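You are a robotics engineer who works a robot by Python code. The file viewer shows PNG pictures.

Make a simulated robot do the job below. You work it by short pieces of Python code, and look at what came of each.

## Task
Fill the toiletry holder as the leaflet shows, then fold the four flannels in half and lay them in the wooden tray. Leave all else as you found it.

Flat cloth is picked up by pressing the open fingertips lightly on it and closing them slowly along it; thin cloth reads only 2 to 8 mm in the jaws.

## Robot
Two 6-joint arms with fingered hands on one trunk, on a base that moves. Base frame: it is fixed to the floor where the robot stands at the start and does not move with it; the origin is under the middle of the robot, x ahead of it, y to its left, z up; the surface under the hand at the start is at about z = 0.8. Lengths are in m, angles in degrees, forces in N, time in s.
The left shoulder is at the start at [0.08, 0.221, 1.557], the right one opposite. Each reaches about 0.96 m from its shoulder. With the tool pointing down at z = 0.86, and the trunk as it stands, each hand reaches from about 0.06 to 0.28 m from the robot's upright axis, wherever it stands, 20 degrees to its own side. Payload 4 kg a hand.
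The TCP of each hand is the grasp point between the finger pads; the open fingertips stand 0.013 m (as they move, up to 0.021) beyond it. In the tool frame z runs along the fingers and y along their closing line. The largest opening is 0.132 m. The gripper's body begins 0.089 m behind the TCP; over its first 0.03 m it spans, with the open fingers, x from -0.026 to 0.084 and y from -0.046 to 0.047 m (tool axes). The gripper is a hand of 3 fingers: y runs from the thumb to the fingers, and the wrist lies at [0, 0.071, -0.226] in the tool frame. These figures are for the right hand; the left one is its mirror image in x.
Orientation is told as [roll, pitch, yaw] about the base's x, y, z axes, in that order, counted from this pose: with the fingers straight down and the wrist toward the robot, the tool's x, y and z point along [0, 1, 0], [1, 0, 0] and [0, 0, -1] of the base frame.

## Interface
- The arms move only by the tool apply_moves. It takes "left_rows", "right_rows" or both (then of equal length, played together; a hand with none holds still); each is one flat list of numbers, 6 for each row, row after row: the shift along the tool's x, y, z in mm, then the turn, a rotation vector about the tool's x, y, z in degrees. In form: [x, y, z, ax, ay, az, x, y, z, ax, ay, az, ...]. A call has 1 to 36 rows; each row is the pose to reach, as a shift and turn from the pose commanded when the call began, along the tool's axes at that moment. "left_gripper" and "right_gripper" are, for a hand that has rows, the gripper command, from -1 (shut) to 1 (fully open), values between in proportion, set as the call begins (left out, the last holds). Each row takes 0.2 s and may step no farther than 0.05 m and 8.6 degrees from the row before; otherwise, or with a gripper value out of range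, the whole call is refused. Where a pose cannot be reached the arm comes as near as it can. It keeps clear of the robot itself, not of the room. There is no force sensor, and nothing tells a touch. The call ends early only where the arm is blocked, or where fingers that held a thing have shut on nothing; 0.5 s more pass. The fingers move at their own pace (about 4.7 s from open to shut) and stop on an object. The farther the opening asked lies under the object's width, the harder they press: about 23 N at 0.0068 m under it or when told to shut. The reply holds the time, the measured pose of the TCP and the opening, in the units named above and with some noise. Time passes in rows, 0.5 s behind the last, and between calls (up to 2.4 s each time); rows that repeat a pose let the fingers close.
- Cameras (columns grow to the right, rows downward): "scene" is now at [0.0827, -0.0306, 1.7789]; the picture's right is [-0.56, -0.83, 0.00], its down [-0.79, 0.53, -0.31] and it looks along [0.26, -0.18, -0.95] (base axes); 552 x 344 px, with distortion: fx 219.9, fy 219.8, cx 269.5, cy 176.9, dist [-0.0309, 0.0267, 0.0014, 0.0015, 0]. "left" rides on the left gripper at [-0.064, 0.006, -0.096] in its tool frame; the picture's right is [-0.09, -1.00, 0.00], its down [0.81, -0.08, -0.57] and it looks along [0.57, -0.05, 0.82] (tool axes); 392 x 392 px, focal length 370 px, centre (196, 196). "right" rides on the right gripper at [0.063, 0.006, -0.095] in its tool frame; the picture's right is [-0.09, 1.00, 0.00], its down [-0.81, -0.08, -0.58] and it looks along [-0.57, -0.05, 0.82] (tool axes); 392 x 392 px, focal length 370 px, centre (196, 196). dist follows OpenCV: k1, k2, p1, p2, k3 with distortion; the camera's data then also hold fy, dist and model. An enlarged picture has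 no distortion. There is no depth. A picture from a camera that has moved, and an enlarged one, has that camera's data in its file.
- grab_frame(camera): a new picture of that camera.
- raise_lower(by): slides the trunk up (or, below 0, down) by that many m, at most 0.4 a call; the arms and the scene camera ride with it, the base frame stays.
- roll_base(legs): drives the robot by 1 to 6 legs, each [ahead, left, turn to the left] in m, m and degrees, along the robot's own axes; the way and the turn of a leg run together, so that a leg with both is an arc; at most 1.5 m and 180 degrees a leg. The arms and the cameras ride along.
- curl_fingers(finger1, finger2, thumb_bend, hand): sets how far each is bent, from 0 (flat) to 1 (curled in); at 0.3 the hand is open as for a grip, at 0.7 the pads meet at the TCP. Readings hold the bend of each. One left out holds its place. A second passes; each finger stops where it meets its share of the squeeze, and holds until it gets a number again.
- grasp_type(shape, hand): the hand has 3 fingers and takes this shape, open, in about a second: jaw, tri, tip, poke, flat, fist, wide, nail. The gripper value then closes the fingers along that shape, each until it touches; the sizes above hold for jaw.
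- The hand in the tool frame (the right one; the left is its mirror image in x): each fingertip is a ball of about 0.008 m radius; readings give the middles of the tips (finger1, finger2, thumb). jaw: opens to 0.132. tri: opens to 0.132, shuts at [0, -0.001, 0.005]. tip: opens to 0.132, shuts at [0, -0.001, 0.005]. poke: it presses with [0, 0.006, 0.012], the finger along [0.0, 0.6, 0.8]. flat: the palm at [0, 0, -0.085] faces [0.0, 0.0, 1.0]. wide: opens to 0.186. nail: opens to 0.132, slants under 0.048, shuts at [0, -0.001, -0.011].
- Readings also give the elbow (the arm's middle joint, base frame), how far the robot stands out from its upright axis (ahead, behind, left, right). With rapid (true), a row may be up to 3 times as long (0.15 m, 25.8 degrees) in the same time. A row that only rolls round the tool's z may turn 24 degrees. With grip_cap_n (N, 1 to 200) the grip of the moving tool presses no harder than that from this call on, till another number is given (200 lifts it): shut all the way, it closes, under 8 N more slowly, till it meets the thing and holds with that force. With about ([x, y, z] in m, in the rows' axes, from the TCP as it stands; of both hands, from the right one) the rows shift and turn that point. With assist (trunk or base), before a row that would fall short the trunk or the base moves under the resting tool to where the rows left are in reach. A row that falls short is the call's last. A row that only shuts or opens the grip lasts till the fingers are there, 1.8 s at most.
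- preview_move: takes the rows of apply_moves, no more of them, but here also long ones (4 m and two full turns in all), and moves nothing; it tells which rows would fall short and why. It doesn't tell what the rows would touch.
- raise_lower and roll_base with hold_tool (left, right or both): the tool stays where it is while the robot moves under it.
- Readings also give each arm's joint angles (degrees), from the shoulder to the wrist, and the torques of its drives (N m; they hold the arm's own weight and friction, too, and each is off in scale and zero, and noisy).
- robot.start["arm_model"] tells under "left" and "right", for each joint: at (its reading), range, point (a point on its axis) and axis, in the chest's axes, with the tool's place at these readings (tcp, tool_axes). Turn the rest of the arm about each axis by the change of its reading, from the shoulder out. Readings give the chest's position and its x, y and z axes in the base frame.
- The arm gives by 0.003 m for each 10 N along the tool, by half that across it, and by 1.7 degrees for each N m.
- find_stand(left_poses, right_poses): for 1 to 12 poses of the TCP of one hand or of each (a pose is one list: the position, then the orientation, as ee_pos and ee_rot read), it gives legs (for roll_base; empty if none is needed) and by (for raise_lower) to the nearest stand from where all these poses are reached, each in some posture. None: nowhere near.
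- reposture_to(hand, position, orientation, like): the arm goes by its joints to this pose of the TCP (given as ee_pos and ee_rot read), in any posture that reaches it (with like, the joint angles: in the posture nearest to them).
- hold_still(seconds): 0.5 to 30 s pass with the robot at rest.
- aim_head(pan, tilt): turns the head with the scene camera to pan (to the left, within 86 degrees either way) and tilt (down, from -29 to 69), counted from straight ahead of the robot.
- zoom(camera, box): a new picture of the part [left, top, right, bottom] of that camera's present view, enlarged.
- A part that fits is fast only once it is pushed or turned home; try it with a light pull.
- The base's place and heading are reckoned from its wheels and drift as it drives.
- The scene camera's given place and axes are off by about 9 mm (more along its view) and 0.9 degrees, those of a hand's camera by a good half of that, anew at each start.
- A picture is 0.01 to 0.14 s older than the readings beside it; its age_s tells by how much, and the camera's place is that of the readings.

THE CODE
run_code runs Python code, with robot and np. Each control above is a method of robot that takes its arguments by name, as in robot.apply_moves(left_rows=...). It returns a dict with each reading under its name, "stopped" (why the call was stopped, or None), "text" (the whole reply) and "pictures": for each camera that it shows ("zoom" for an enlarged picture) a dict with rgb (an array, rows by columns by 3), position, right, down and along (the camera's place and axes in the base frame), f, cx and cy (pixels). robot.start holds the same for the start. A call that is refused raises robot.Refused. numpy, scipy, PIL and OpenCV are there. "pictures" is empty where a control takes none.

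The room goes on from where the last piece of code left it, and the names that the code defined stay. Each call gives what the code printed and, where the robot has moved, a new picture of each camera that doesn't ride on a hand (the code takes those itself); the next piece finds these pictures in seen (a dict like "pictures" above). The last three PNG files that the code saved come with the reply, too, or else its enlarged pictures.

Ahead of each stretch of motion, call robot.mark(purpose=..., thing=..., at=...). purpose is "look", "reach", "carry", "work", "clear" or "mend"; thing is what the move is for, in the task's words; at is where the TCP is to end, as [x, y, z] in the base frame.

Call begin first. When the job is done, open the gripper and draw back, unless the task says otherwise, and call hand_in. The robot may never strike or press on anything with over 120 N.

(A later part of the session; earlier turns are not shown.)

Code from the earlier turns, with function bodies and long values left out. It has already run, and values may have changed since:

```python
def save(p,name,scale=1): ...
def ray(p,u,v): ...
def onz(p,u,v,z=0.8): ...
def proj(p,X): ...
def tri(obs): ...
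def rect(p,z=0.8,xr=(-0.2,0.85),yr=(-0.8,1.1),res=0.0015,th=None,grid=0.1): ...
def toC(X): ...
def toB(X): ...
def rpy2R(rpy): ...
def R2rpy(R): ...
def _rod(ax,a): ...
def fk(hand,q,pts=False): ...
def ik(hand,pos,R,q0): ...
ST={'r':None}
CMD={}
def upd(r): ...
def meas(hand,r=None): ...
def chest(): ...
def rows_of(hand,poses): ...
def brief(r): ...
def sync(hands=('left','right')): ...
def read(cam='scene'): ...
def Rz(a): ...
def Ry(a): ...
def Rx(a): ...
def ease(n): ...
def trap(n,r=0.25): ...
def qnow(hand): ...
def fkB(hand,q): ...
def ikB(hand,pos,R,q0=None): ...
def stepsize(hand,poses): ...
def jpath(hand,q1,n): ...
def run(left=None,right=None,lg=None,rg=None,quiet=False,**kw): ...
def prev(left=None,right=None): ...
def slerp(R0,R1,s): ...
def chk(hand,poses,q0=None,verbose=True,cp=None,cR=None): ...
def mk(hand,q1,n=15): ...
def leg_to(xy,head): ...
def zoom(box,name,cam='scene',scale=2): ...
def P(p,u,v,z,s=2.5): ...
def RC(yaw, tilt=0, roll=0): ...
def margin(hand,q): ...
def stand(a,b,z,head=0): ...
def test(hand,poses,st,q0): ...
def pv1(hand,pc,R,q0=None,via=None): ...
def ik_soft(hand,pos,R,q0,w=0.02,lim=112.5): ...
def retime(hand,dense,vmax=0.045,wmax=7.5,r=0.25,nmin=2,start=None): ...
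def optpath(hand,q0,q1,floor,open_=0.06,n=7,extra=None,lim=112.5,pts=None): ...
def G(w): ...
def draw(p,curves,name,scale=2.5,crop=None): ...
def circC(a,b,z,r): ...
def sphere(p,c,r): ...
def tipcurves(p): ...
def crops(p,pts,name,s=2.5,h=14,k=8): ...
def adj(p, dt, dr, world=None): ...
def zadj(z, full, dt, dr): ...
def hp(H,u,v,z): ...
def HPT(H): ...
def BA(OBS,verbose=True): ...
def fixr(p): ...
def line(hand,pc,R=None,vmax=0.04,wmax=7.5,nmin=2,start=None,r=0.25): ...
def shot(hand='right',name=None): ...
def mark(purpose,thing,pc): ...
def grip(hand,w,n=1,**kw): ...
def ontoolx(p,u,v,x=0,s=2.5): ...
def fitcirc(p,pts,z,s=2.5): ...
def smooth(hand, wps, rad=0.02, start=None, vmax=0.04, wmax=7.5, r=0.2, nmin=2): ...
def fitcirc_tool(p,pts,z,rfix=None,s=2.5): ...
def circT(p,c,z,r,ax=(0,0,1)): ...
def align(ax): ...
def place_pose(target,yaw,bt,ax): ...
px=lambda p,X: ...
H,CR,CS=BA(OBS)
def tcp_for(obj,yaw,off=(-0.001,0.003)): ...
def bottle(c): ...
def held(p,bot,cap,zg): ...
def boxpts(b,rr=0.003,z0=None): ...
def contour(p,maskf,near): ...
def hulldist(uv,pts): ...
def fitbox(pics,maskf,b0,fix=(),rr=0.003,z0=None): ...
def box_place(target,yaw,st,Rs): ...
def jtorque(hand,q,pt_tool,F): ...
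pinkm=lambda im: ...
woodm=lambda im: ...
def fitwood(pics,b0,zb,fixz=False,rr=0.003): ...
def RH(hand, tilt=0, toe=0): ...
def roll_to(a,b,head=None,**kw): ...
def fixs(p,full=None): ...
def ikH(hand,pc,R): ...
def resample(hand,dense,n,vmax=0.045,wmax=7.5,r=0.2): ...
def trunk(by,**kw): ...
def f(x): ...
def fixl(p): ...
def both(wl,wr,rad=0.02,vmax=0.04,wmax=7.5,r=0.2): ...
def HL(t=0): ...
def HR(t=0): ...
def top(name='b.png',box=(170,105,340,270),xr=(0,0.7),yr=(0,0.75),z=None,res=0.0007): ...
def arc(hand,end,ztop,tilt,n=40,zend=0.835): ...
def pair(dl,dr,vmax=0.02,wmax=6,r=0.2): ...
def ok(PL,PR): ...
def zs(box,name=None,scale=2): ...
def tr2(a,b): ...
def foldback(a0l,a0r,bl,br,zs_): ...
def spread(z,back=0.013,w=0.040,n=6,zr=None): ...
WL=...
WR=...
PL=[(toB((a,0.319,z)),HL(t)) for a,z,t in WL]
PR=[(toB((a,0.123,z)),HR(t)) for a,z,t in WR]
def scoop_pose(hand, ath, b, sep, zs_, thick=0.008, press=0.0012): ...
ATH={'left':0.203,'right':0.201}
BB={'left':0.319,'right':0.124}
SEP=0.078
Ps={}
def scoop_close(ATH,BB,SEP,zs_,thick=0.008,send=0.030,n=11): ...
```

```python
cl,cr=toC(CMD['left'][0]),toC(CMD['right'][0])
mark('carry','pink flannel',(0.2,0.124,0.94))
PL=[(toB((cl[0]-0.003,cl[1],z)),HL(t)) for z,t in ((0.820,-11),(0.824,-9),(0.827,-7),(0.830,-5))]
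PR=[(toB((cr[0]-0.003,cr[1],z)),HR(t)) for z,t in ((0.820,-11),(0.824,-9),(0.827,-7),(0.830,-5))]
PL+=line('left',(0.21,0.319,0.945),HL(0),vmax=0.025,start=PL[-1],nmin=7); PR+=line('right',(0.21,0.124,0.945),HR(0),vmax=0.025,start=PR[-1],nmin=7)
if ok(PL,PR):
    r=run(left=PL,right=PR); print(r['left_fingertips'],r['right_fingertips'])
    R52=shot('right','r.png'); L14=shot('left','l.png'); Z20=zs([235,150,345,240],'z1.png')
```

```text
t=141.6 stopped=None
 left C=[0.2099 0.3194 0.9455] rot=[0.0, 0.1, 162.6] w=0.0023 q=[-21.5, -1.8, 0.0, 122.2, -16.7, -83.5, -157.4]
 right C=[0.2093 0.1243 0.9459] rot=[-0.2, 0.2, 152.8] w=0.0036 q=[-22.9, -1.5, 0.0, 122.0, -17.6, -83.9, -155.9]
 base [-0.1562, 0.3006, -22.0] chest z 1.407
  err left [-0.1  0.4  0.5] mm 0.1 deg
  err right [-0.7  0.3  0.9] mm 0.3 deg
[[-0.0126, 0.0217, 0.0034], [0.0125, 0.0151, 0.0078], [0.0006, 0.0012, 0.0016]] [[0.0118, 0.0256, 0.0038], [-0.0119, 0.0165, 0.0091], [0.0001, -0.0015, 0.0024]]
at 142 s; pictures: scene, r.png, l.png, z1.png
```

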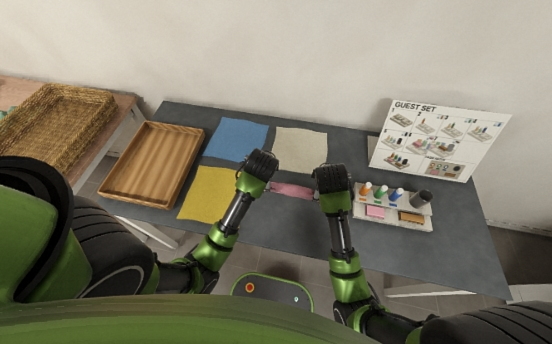

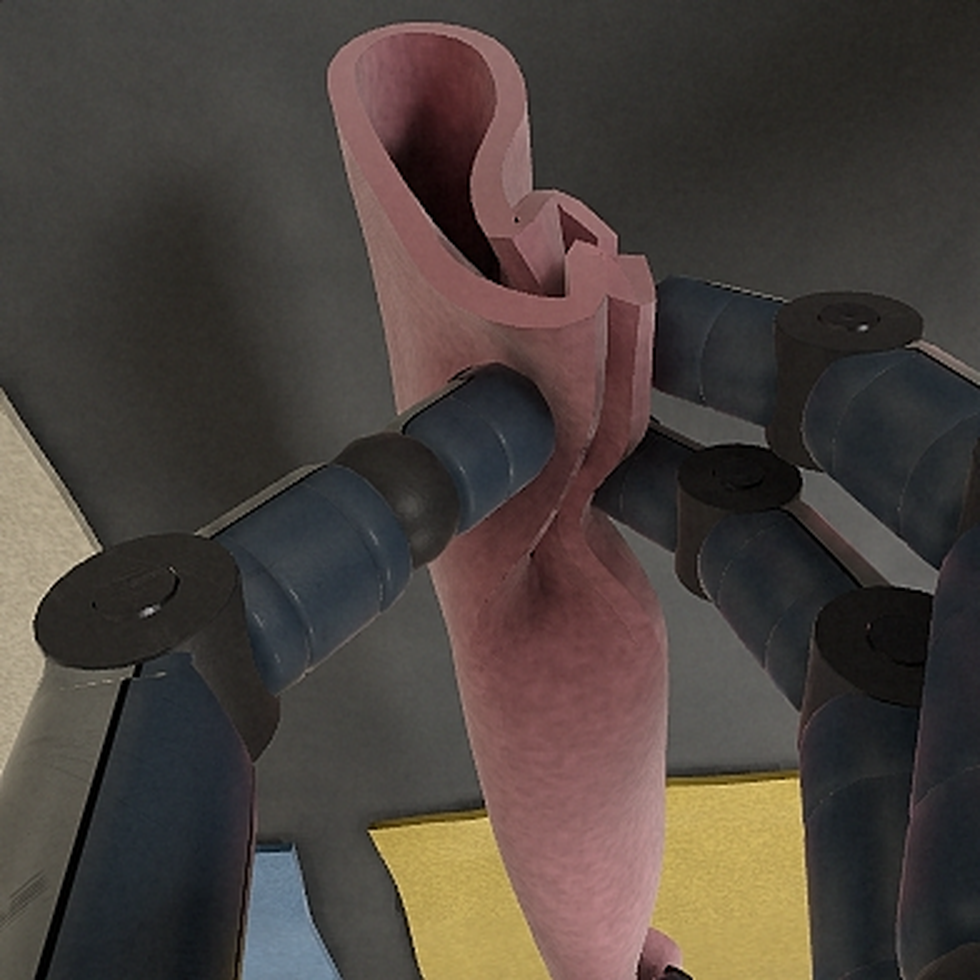

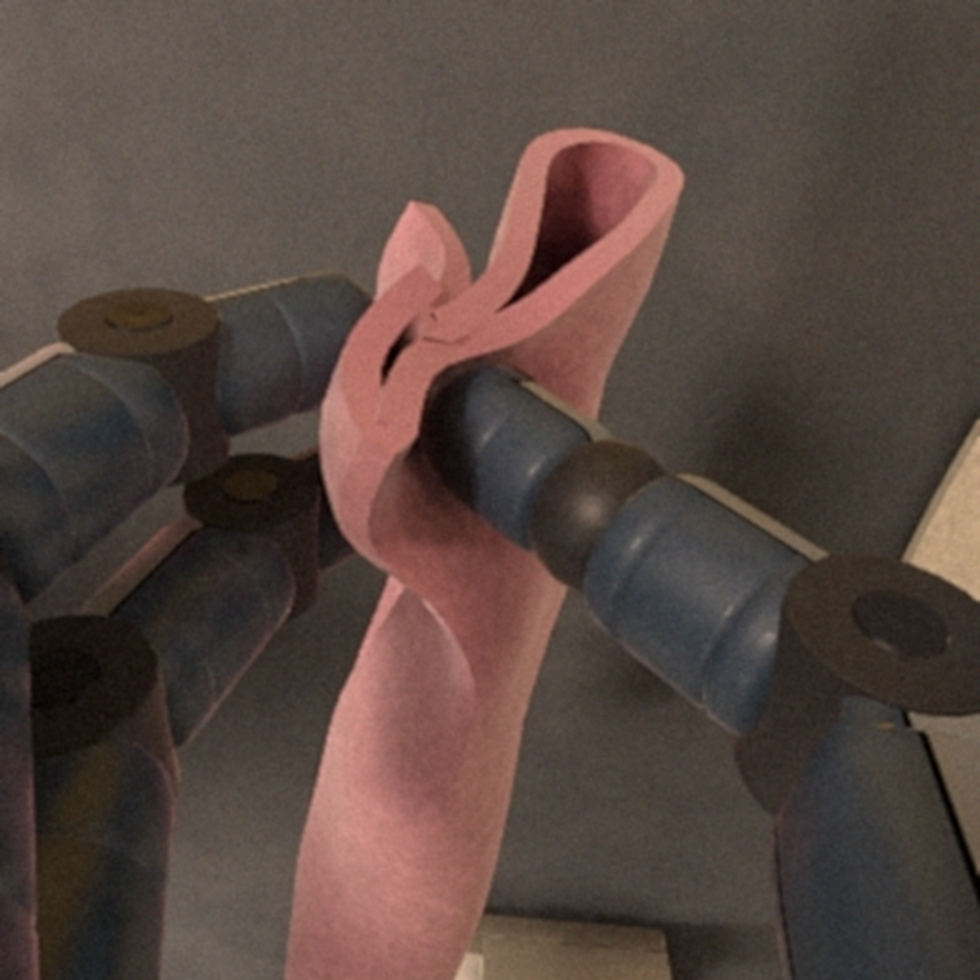

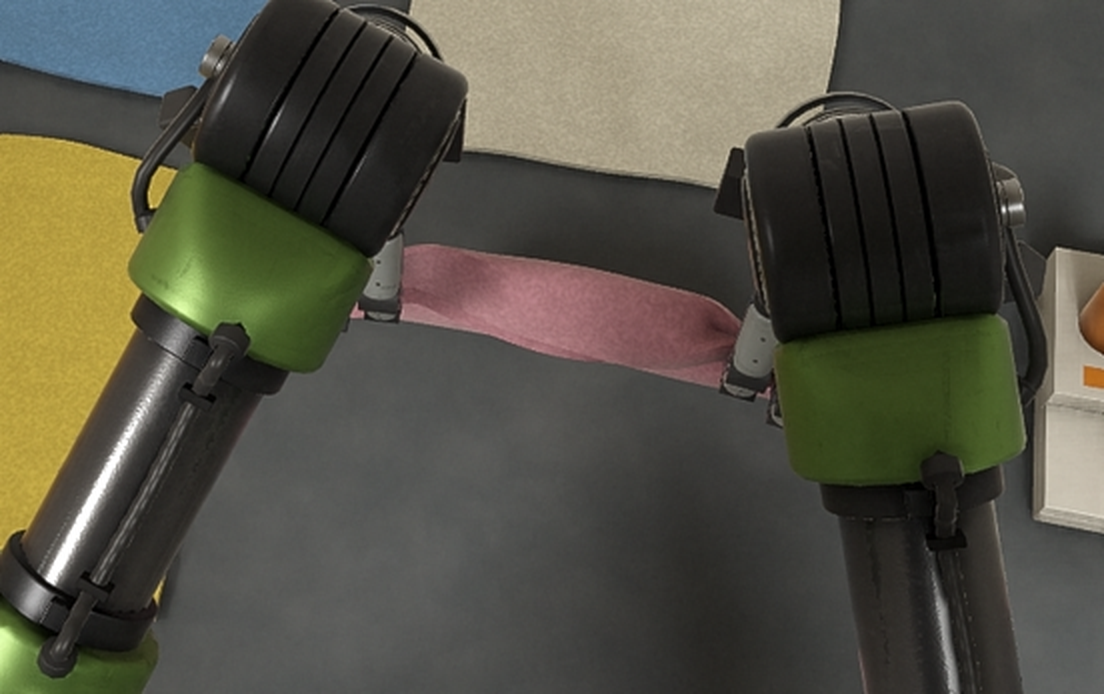

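```python
print(brief(ST['r'])); print({h:toC(CMD[h][0]) for h in CMD})
R52=shot('right','r.png'); L14=shot('left','l.png')
R52c=fixr(R52); L14c=fixl(L14)
print('crease, right end (tool)',[ontoolx(R52c,420,25,x) for x in (0.025,0.03)])
print('crease, left end (tool)',[ontoolx(L14c,600,130,x) for x in (-0.02,-0.028)])
```

```text
t=141.6 stopped=None
 left C=[0.2099 0.3194 0.9455] rot=[0.0, 0.1, 162.6] w=0.0023 q=[-21.5, -1.8, 0.0, 122.2, -16.7, -83.5, -157.4]
 right C=[0.2093 0.1243 0.9459] rot=[-0.2, 0.2, 152.8] w=0.0036 q=[-22.9, -1.5, 0.0, 122.0, -17.6, -83.9, -155.9]
 base [-0.1562, 0.3006, -22.0] chest z 1.407
{'left': array([0.21 , 0.319, 0.945]), 'right': array([0.21 , 0.124, 0.945])}
crease, right end (tool) [array([ 0.025 , -0.0215,  0.1888]), array([ 0.03  , -0.0182,  0.1527])]
crease, left end (tool) [array([-0.02  , -0.0197,  0.0837]), array([-0.028 , -0.015 ,  0.0498])]
at 142 s; pictures: r.png, l.png
```

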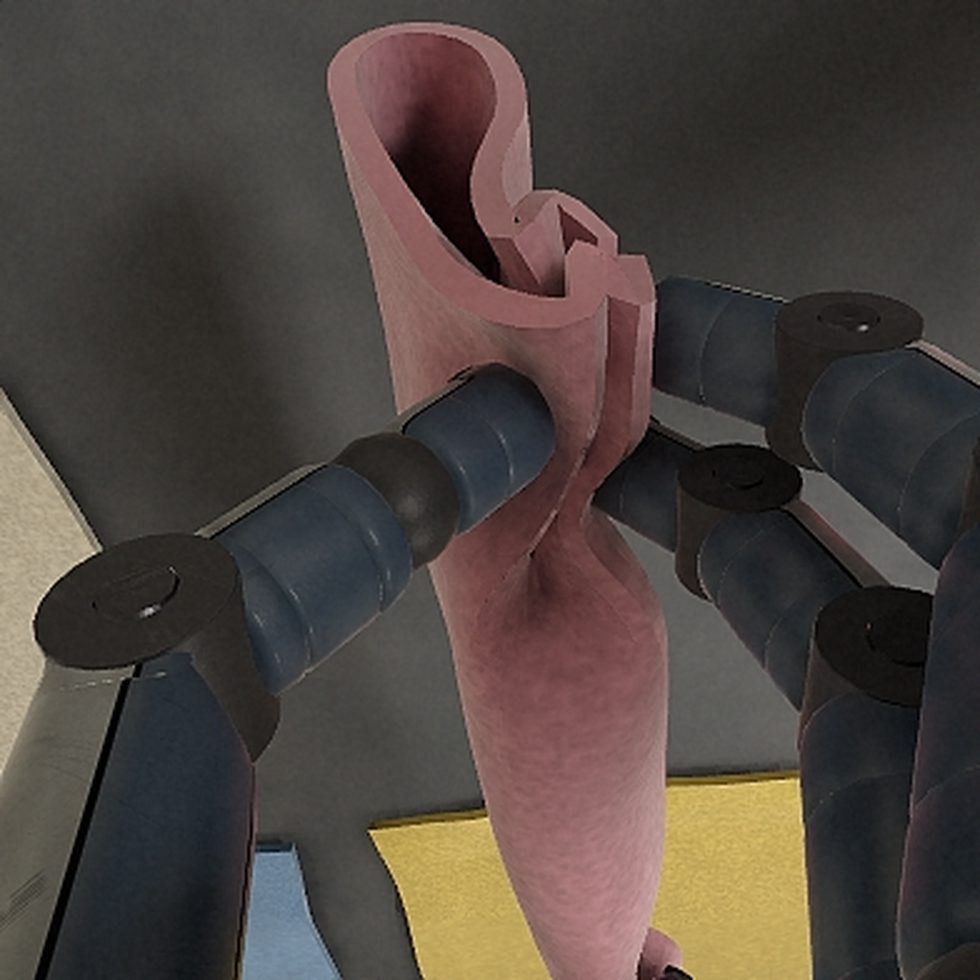

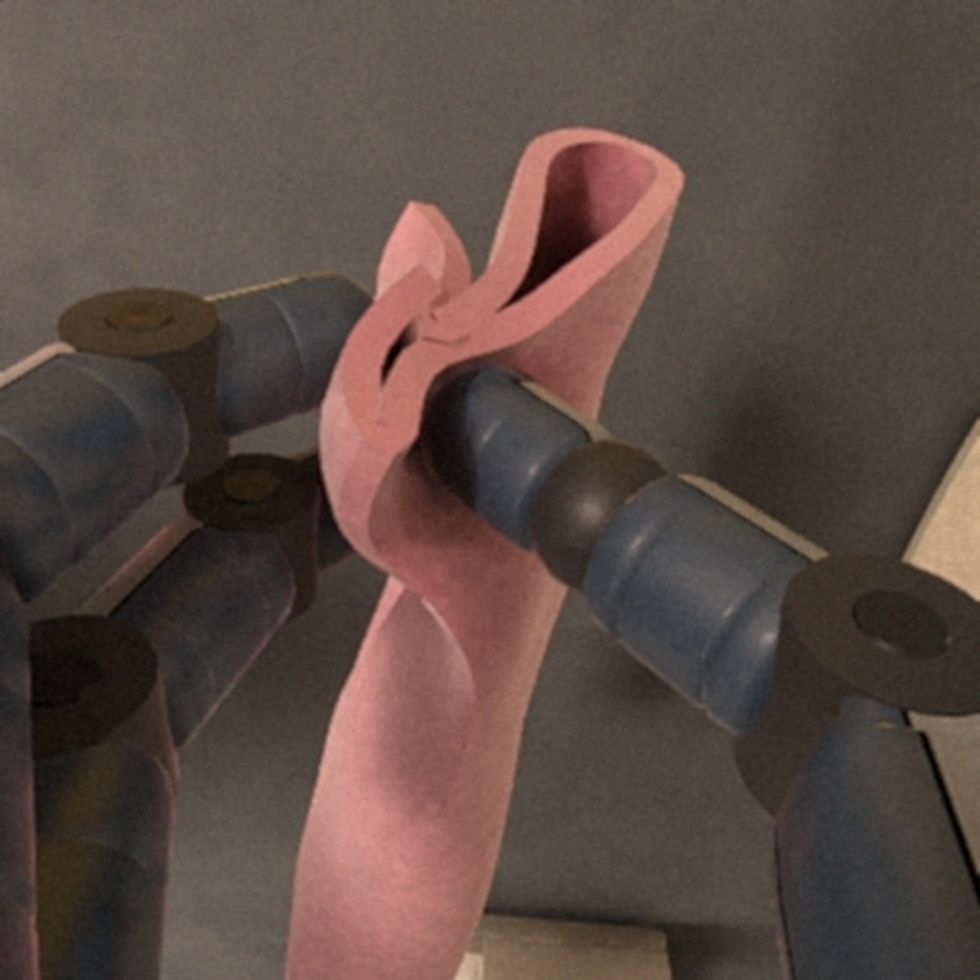

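```python
mark('carry','pink flannel',(0.21,0.748,0.945))
r=roll_to(-0.259,0.843); print(brief(r))
Z21=top('b.png',box=(205,110,375,270),xr=(0,0.6),yr=(0.55,1.15),z=0.843,res=0.0006)
R53=shot('right','r.png'); L15=shot('left','l.png')
```

```text
base C [-0.2609  0.8181] -22.1 None
t=145.2 stopped=None
 left C=[0.2104 0.924  0.9454] rot=[-0.1, 0.1, 162.8] w=0.0023 q=[-21.5, -1.8, 0.0, 122.2, -16.7, -83.5, -157.4]
 right C=[0.2102 0.7287 0.9453] rot=[-0.2, 0.1, 152.9] w=0.0036 q=[-22.9, -1.5, 0.0, 121.9, -17.6, -83.9, -155.9]
 base [0.069, 0.8559, -22.1] chest z 1.407
at 145 s; pictures: scene, b.png, r.png, l.png
```

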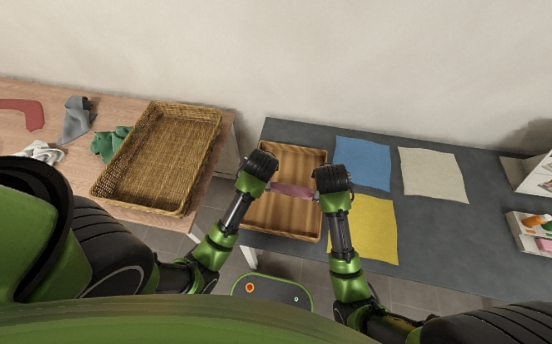

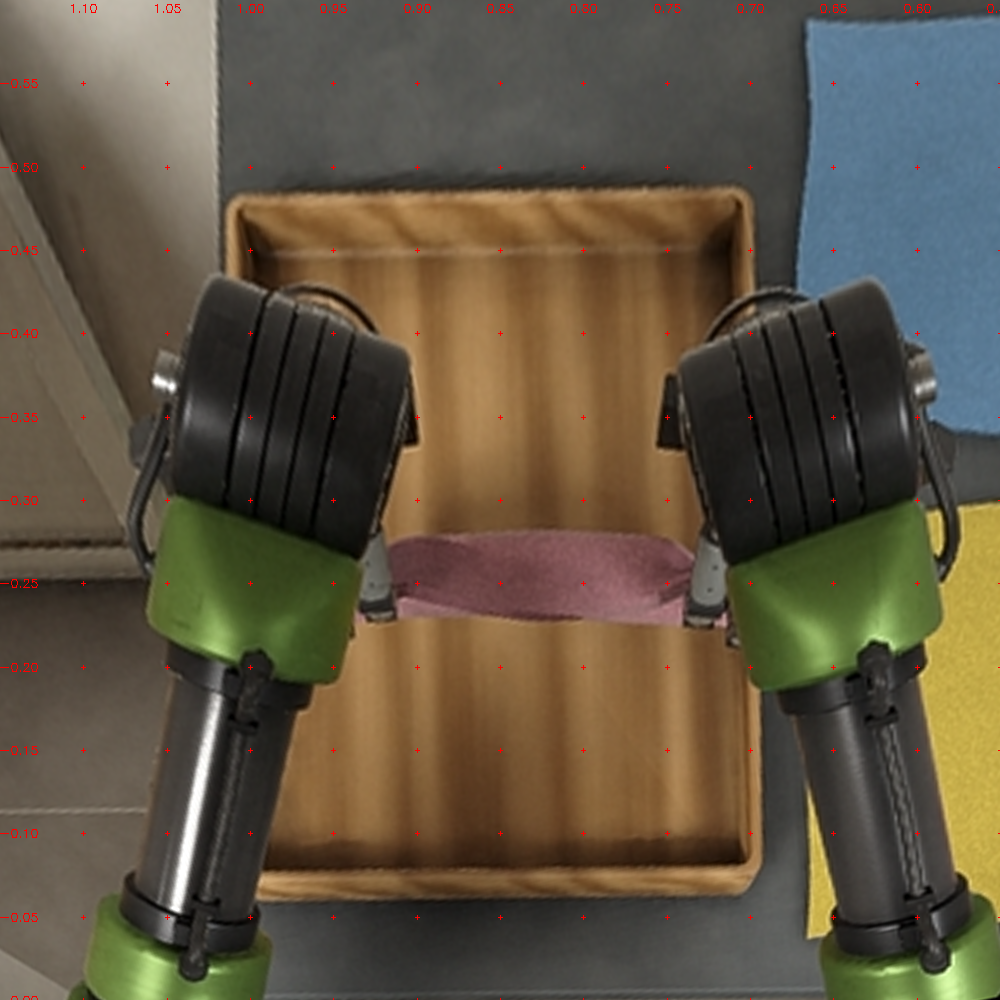

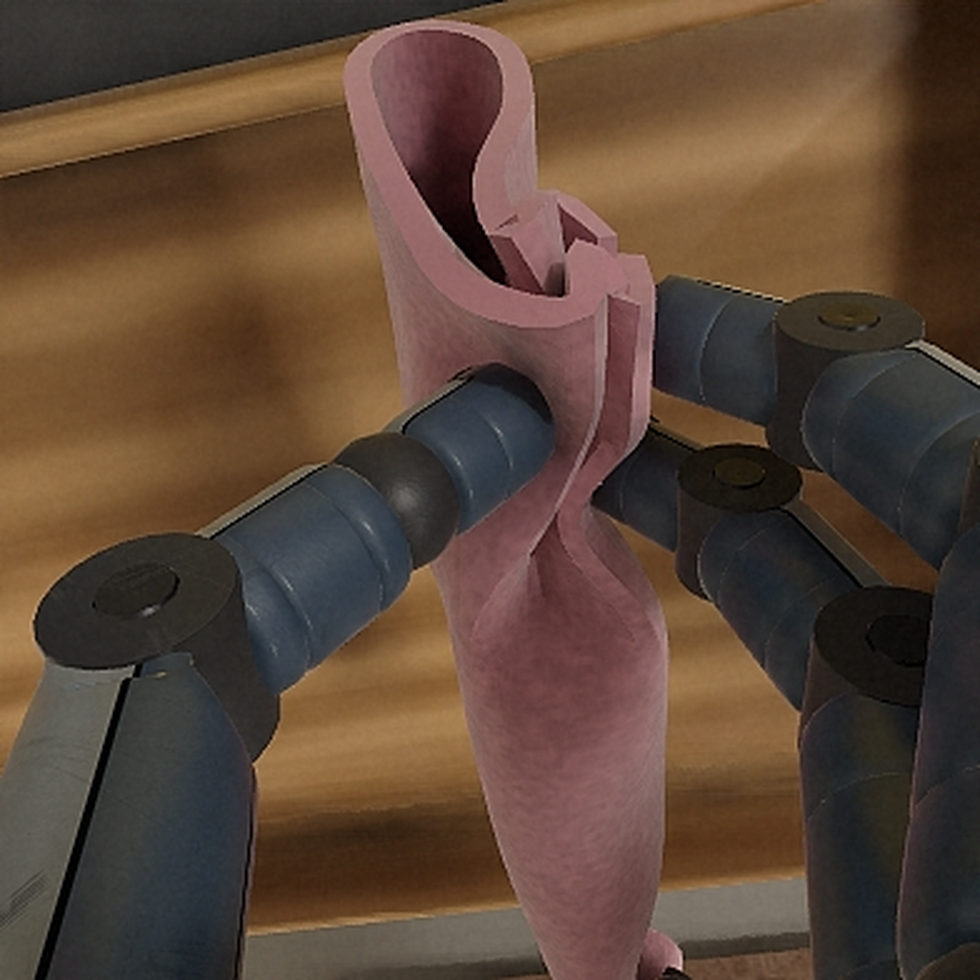

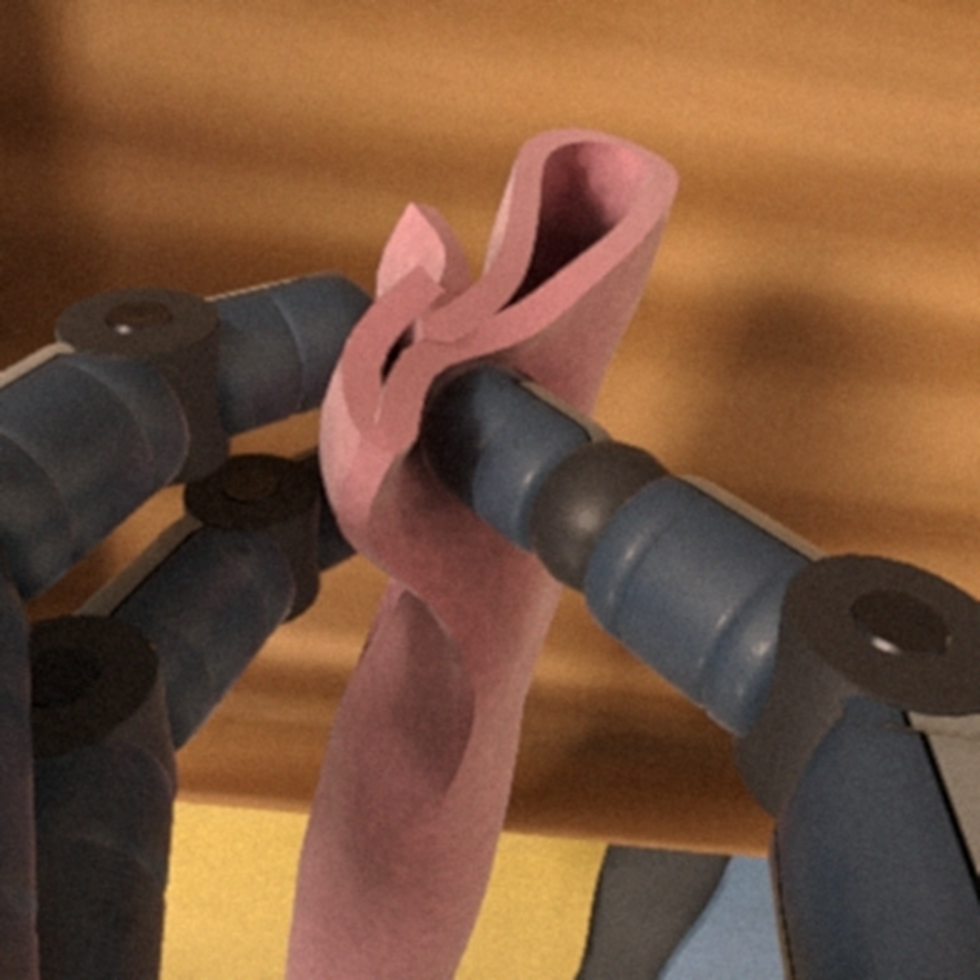

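```python
R53c=fixr(R53); L15c=fixl(L15)
for z in (0.838,0.843,0.848):
    print(z,'right wall',[P(R53c,u,v,z)[1].round(4) for u,v in [(0,178),(820,3),(0,112),(330,45)]],[P(L15c,u,v,z)[1].round(4) for u,v in [(180,803),(770,856)]],'left wall outer',[P(R53c,u,v,z)[1].round(4) for u,v in [(250,935),(800,880)]])
print('floor/left wall',[P(R53c,u,v,0.807)[1].round(4) for u,v in [(300,855),(750,815)]])
ZF=0.807
BRt,BLt=0.762,0.957
def layfolded(acrease,zf):
    def W(b,Hf): return [((acrease-0.03,b,0.95),Hf(0)),((acrease,b,zf+0.09),Hf(0)),((acrease-0.008,b,zf+0.066),Hf(0)),((acrease-0.055,b,zf+0.036),Hf(5)),((acrease-0.075,b,zf+0.033),Hf(12))]
    return both(W(BLt,HL),W(BRt,HR),rad=[0.04,0.008,0.008,0.008],vmax=0.028)
PL,PR=layfolded(0.457,ZF); chk('left',PL); chk('right',PR); print(len(PL),ok(PL,PR))
```

```text
0.838 right wall [np.float64(0.7062), np.float64(0.7022), np.float64(0.6926), np.float64(0.6922)] [np.float64(0.6875), np.float64(0.6917)] left wall outer [np.float64(1.0288), np.float64(1.0245)]
0.843 right wall [np.float64(0.7052), np.float64(0.7013), np.float64(0.692), np.float64(0.6916)] [np.float64(0.6946), np.float64(0.6987)] left wall outer [np.float64(1.0203), np.float64(1.0161)]
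0.848 right wall [np.float64(0.7042), np.float64(0.7004), np.float64(0.6913), np.float64(0.6909)] [np.float64(0.7018), np.float64(0.7058)] left wall outer [np.float64(1.0118), np.float64(1.0077)]
floor/left wall [np.float64(1.0199), np.float64(1.023)]
left worst 0.0000 min [ -21.   -1.    0.   65.  -16.  -83. -165.] max [  -9.   31.    0.  121.   -8.  -58. -158.] maxstep [2. 4. 0. 7. 1. 5. 1.]
right worst 0.0000 min [ -22.   -0.    0.   60.  -18.  -84. -158.] max [ -16.   34.    0.  120.  -12.  -58. -154.] maxstep [1. 4. 0. 8. 1. 5. 1.]
17 True
at 145 s; pictures: scene
```

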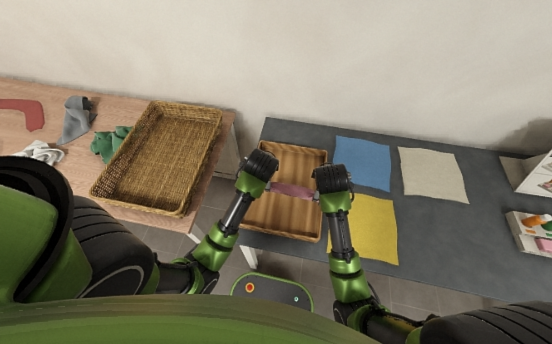

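```python
mark('carry','pink flannel',(0.382,BRt,0.84))
r=run(left=PL,right=PR)
R54=shot('right','r.png'); L16=shot('left','l.png')
def toptray(name='b.png',z=0.815): return top(name,box=(225,105,355,245),xr=(0.05,0.55),yr=(0.63,1.08),z=z,res=0.0005)
Z22=toptray()
```

```text
t=149.6 stopped=None
 left C=[0.3824 0.9589 0.8404] rot=[-1.0, -12.0, 162.7] w=0.0019 q=[-9.8, 26.3, 0.0, 68.4, -8.2, -67.6, -164.6]
 right C=[0.3817 0.7649 0.8416] rot=[1.0, -11.9, 152.9] w=0.0030 q=[-17.3, 29.1, 0.0, 64.0, -12.0, -67.3, -155.9]
 base [0.0692, 0.8562, -22.1] chest z 1.407
  err left [0.4 1.9 0.4] mm 0.1 deg
  err right [-0.3  2.9  1.6] mm 0.3 deg
at 150 s; pictures: scene, r.png, l.png, b.png
```

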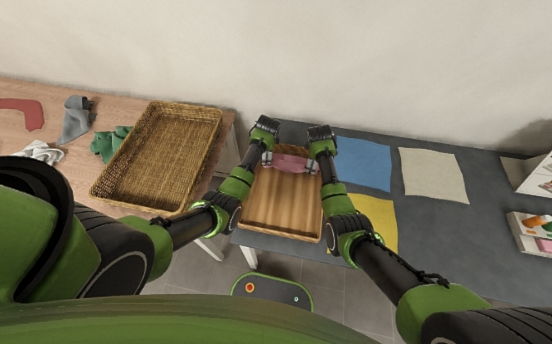

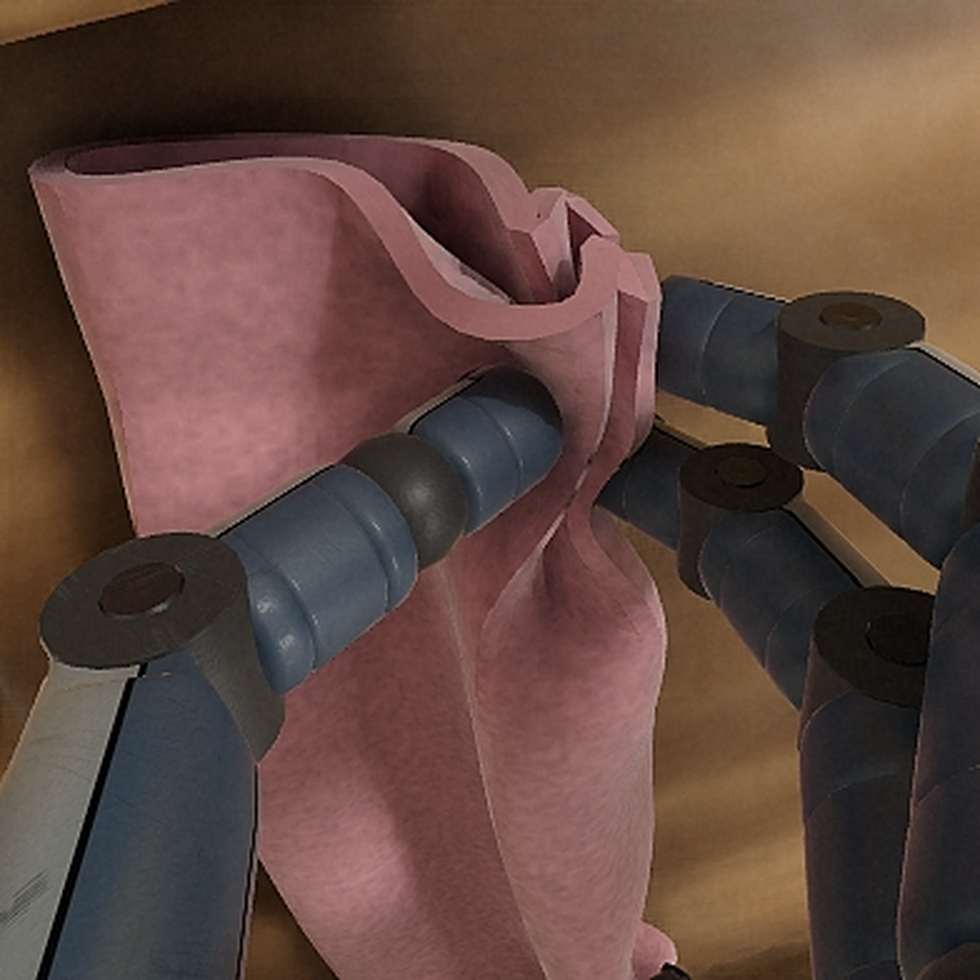

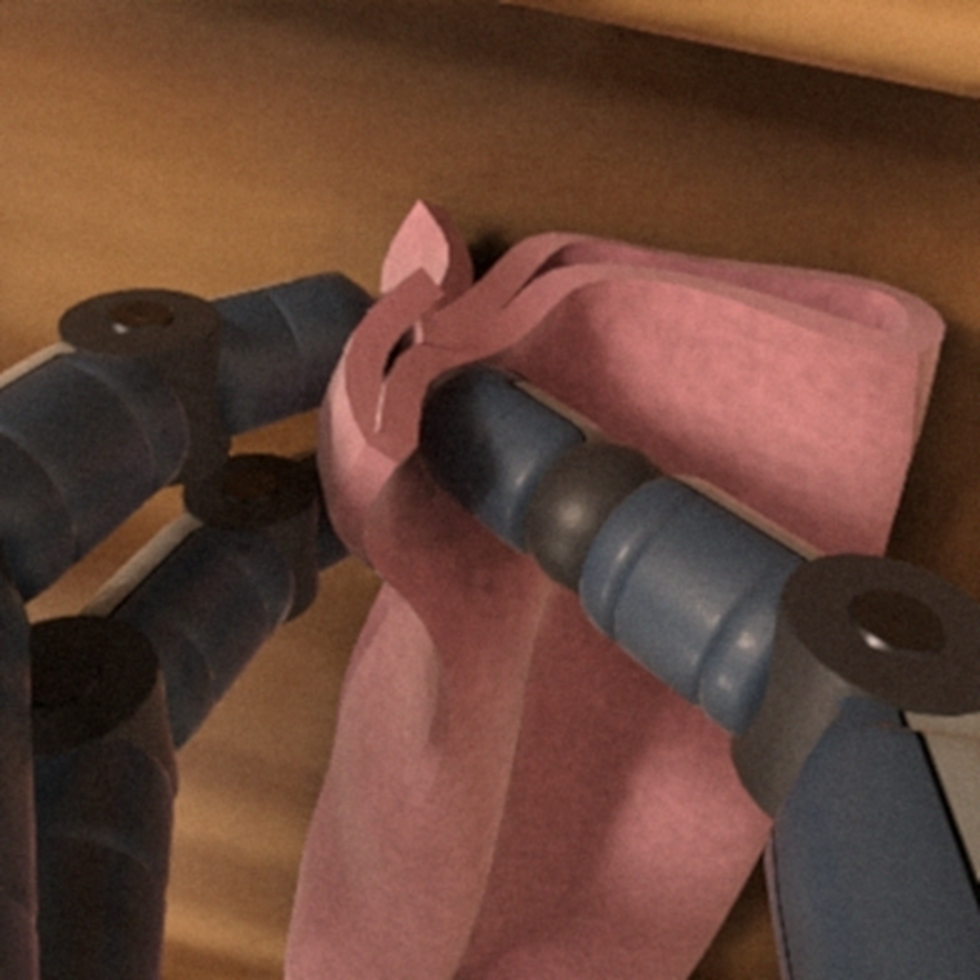

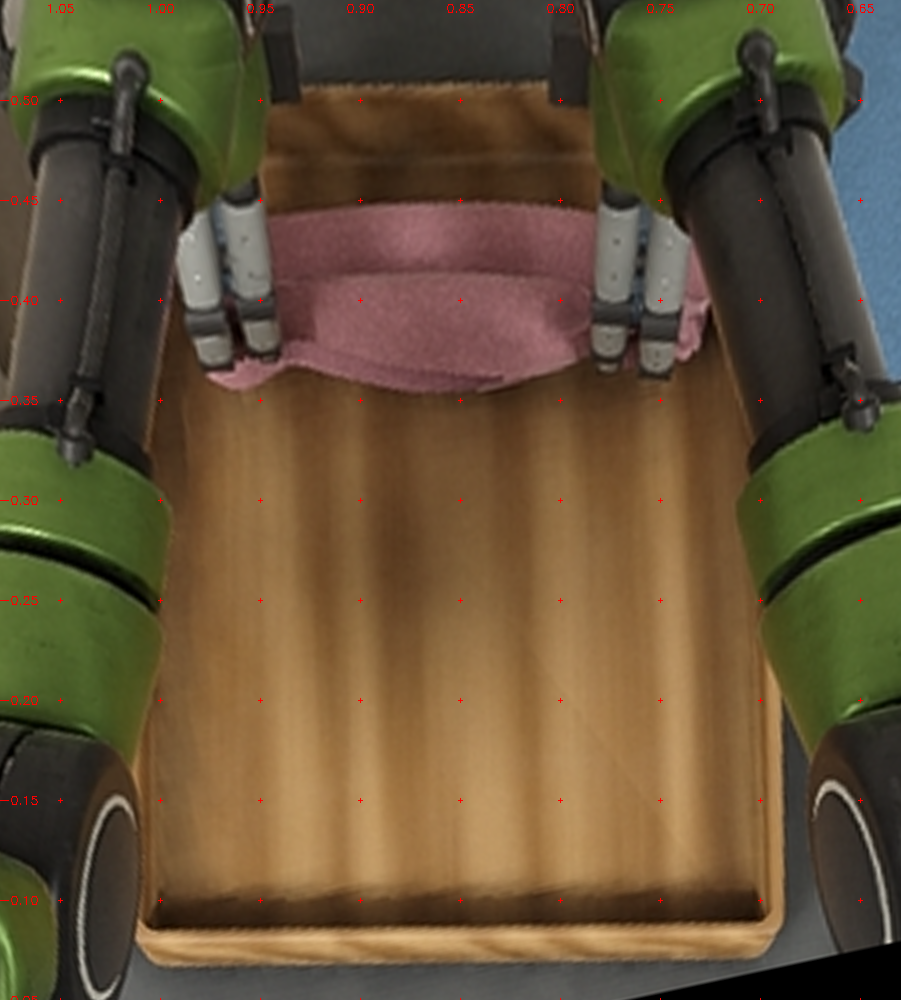

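```python
for h in CMD: CMD[h]=(CMD[h][0]+toB((0,0.002,0)),CMD[h][1])
BRt,BLt=0.764,0.959
mark('clear','pink flannel',(0.355,BRt,0.885))
W=[(0.380,0.84,12),(0.377,0.84,11),(0.374,0.84,10),(0.371,0.841,9),(0.368,0.842,8),(0.365,0.844,7),(0.362,0.848,6),(0.360,0.855,5),(0.358,0.865,4),(0.356,0.876,3),(0.355,0.883,2),(0.355,0.885,1)]
r=run(left=[(toB((a,BLt,z)),HL(t)) for a,z,t in W],right=[(toB((a,BRt,z)),HR(t)) for a,z,t in W],lg=G(0.06),rg=G(0.06))
R55=shot('right','r.png'); L17=shot('left','l.png'); Z23=toptray()
```

```text
t=152.5 stopped=None
 left C=[0.3547 0.9587 0.8858] rot=[-0.2, -1.1, 162.7] w=0.0602 q=[-11.3, 15.2, 0.0, 90.9, -10.9, -68.5, -163.6]
 right C=[0.354  0.7635 0.887 ] rot=[-0.2, -1.0, 153.0] w=0.0606 q=[-19.6, 17.8, 0.0, 87.4, -16.1, -69.4, -154.5]
 base [0.0692, 0.8562, -22.1] chest z 1.407
  err left [-0.3 -0.3  0.8] mm 0.2 deg
  err right [-1.  -0.5  2. ] mm 0.4 deg
at 153 s; pictures: scene, r.png, l.png, b.png
```

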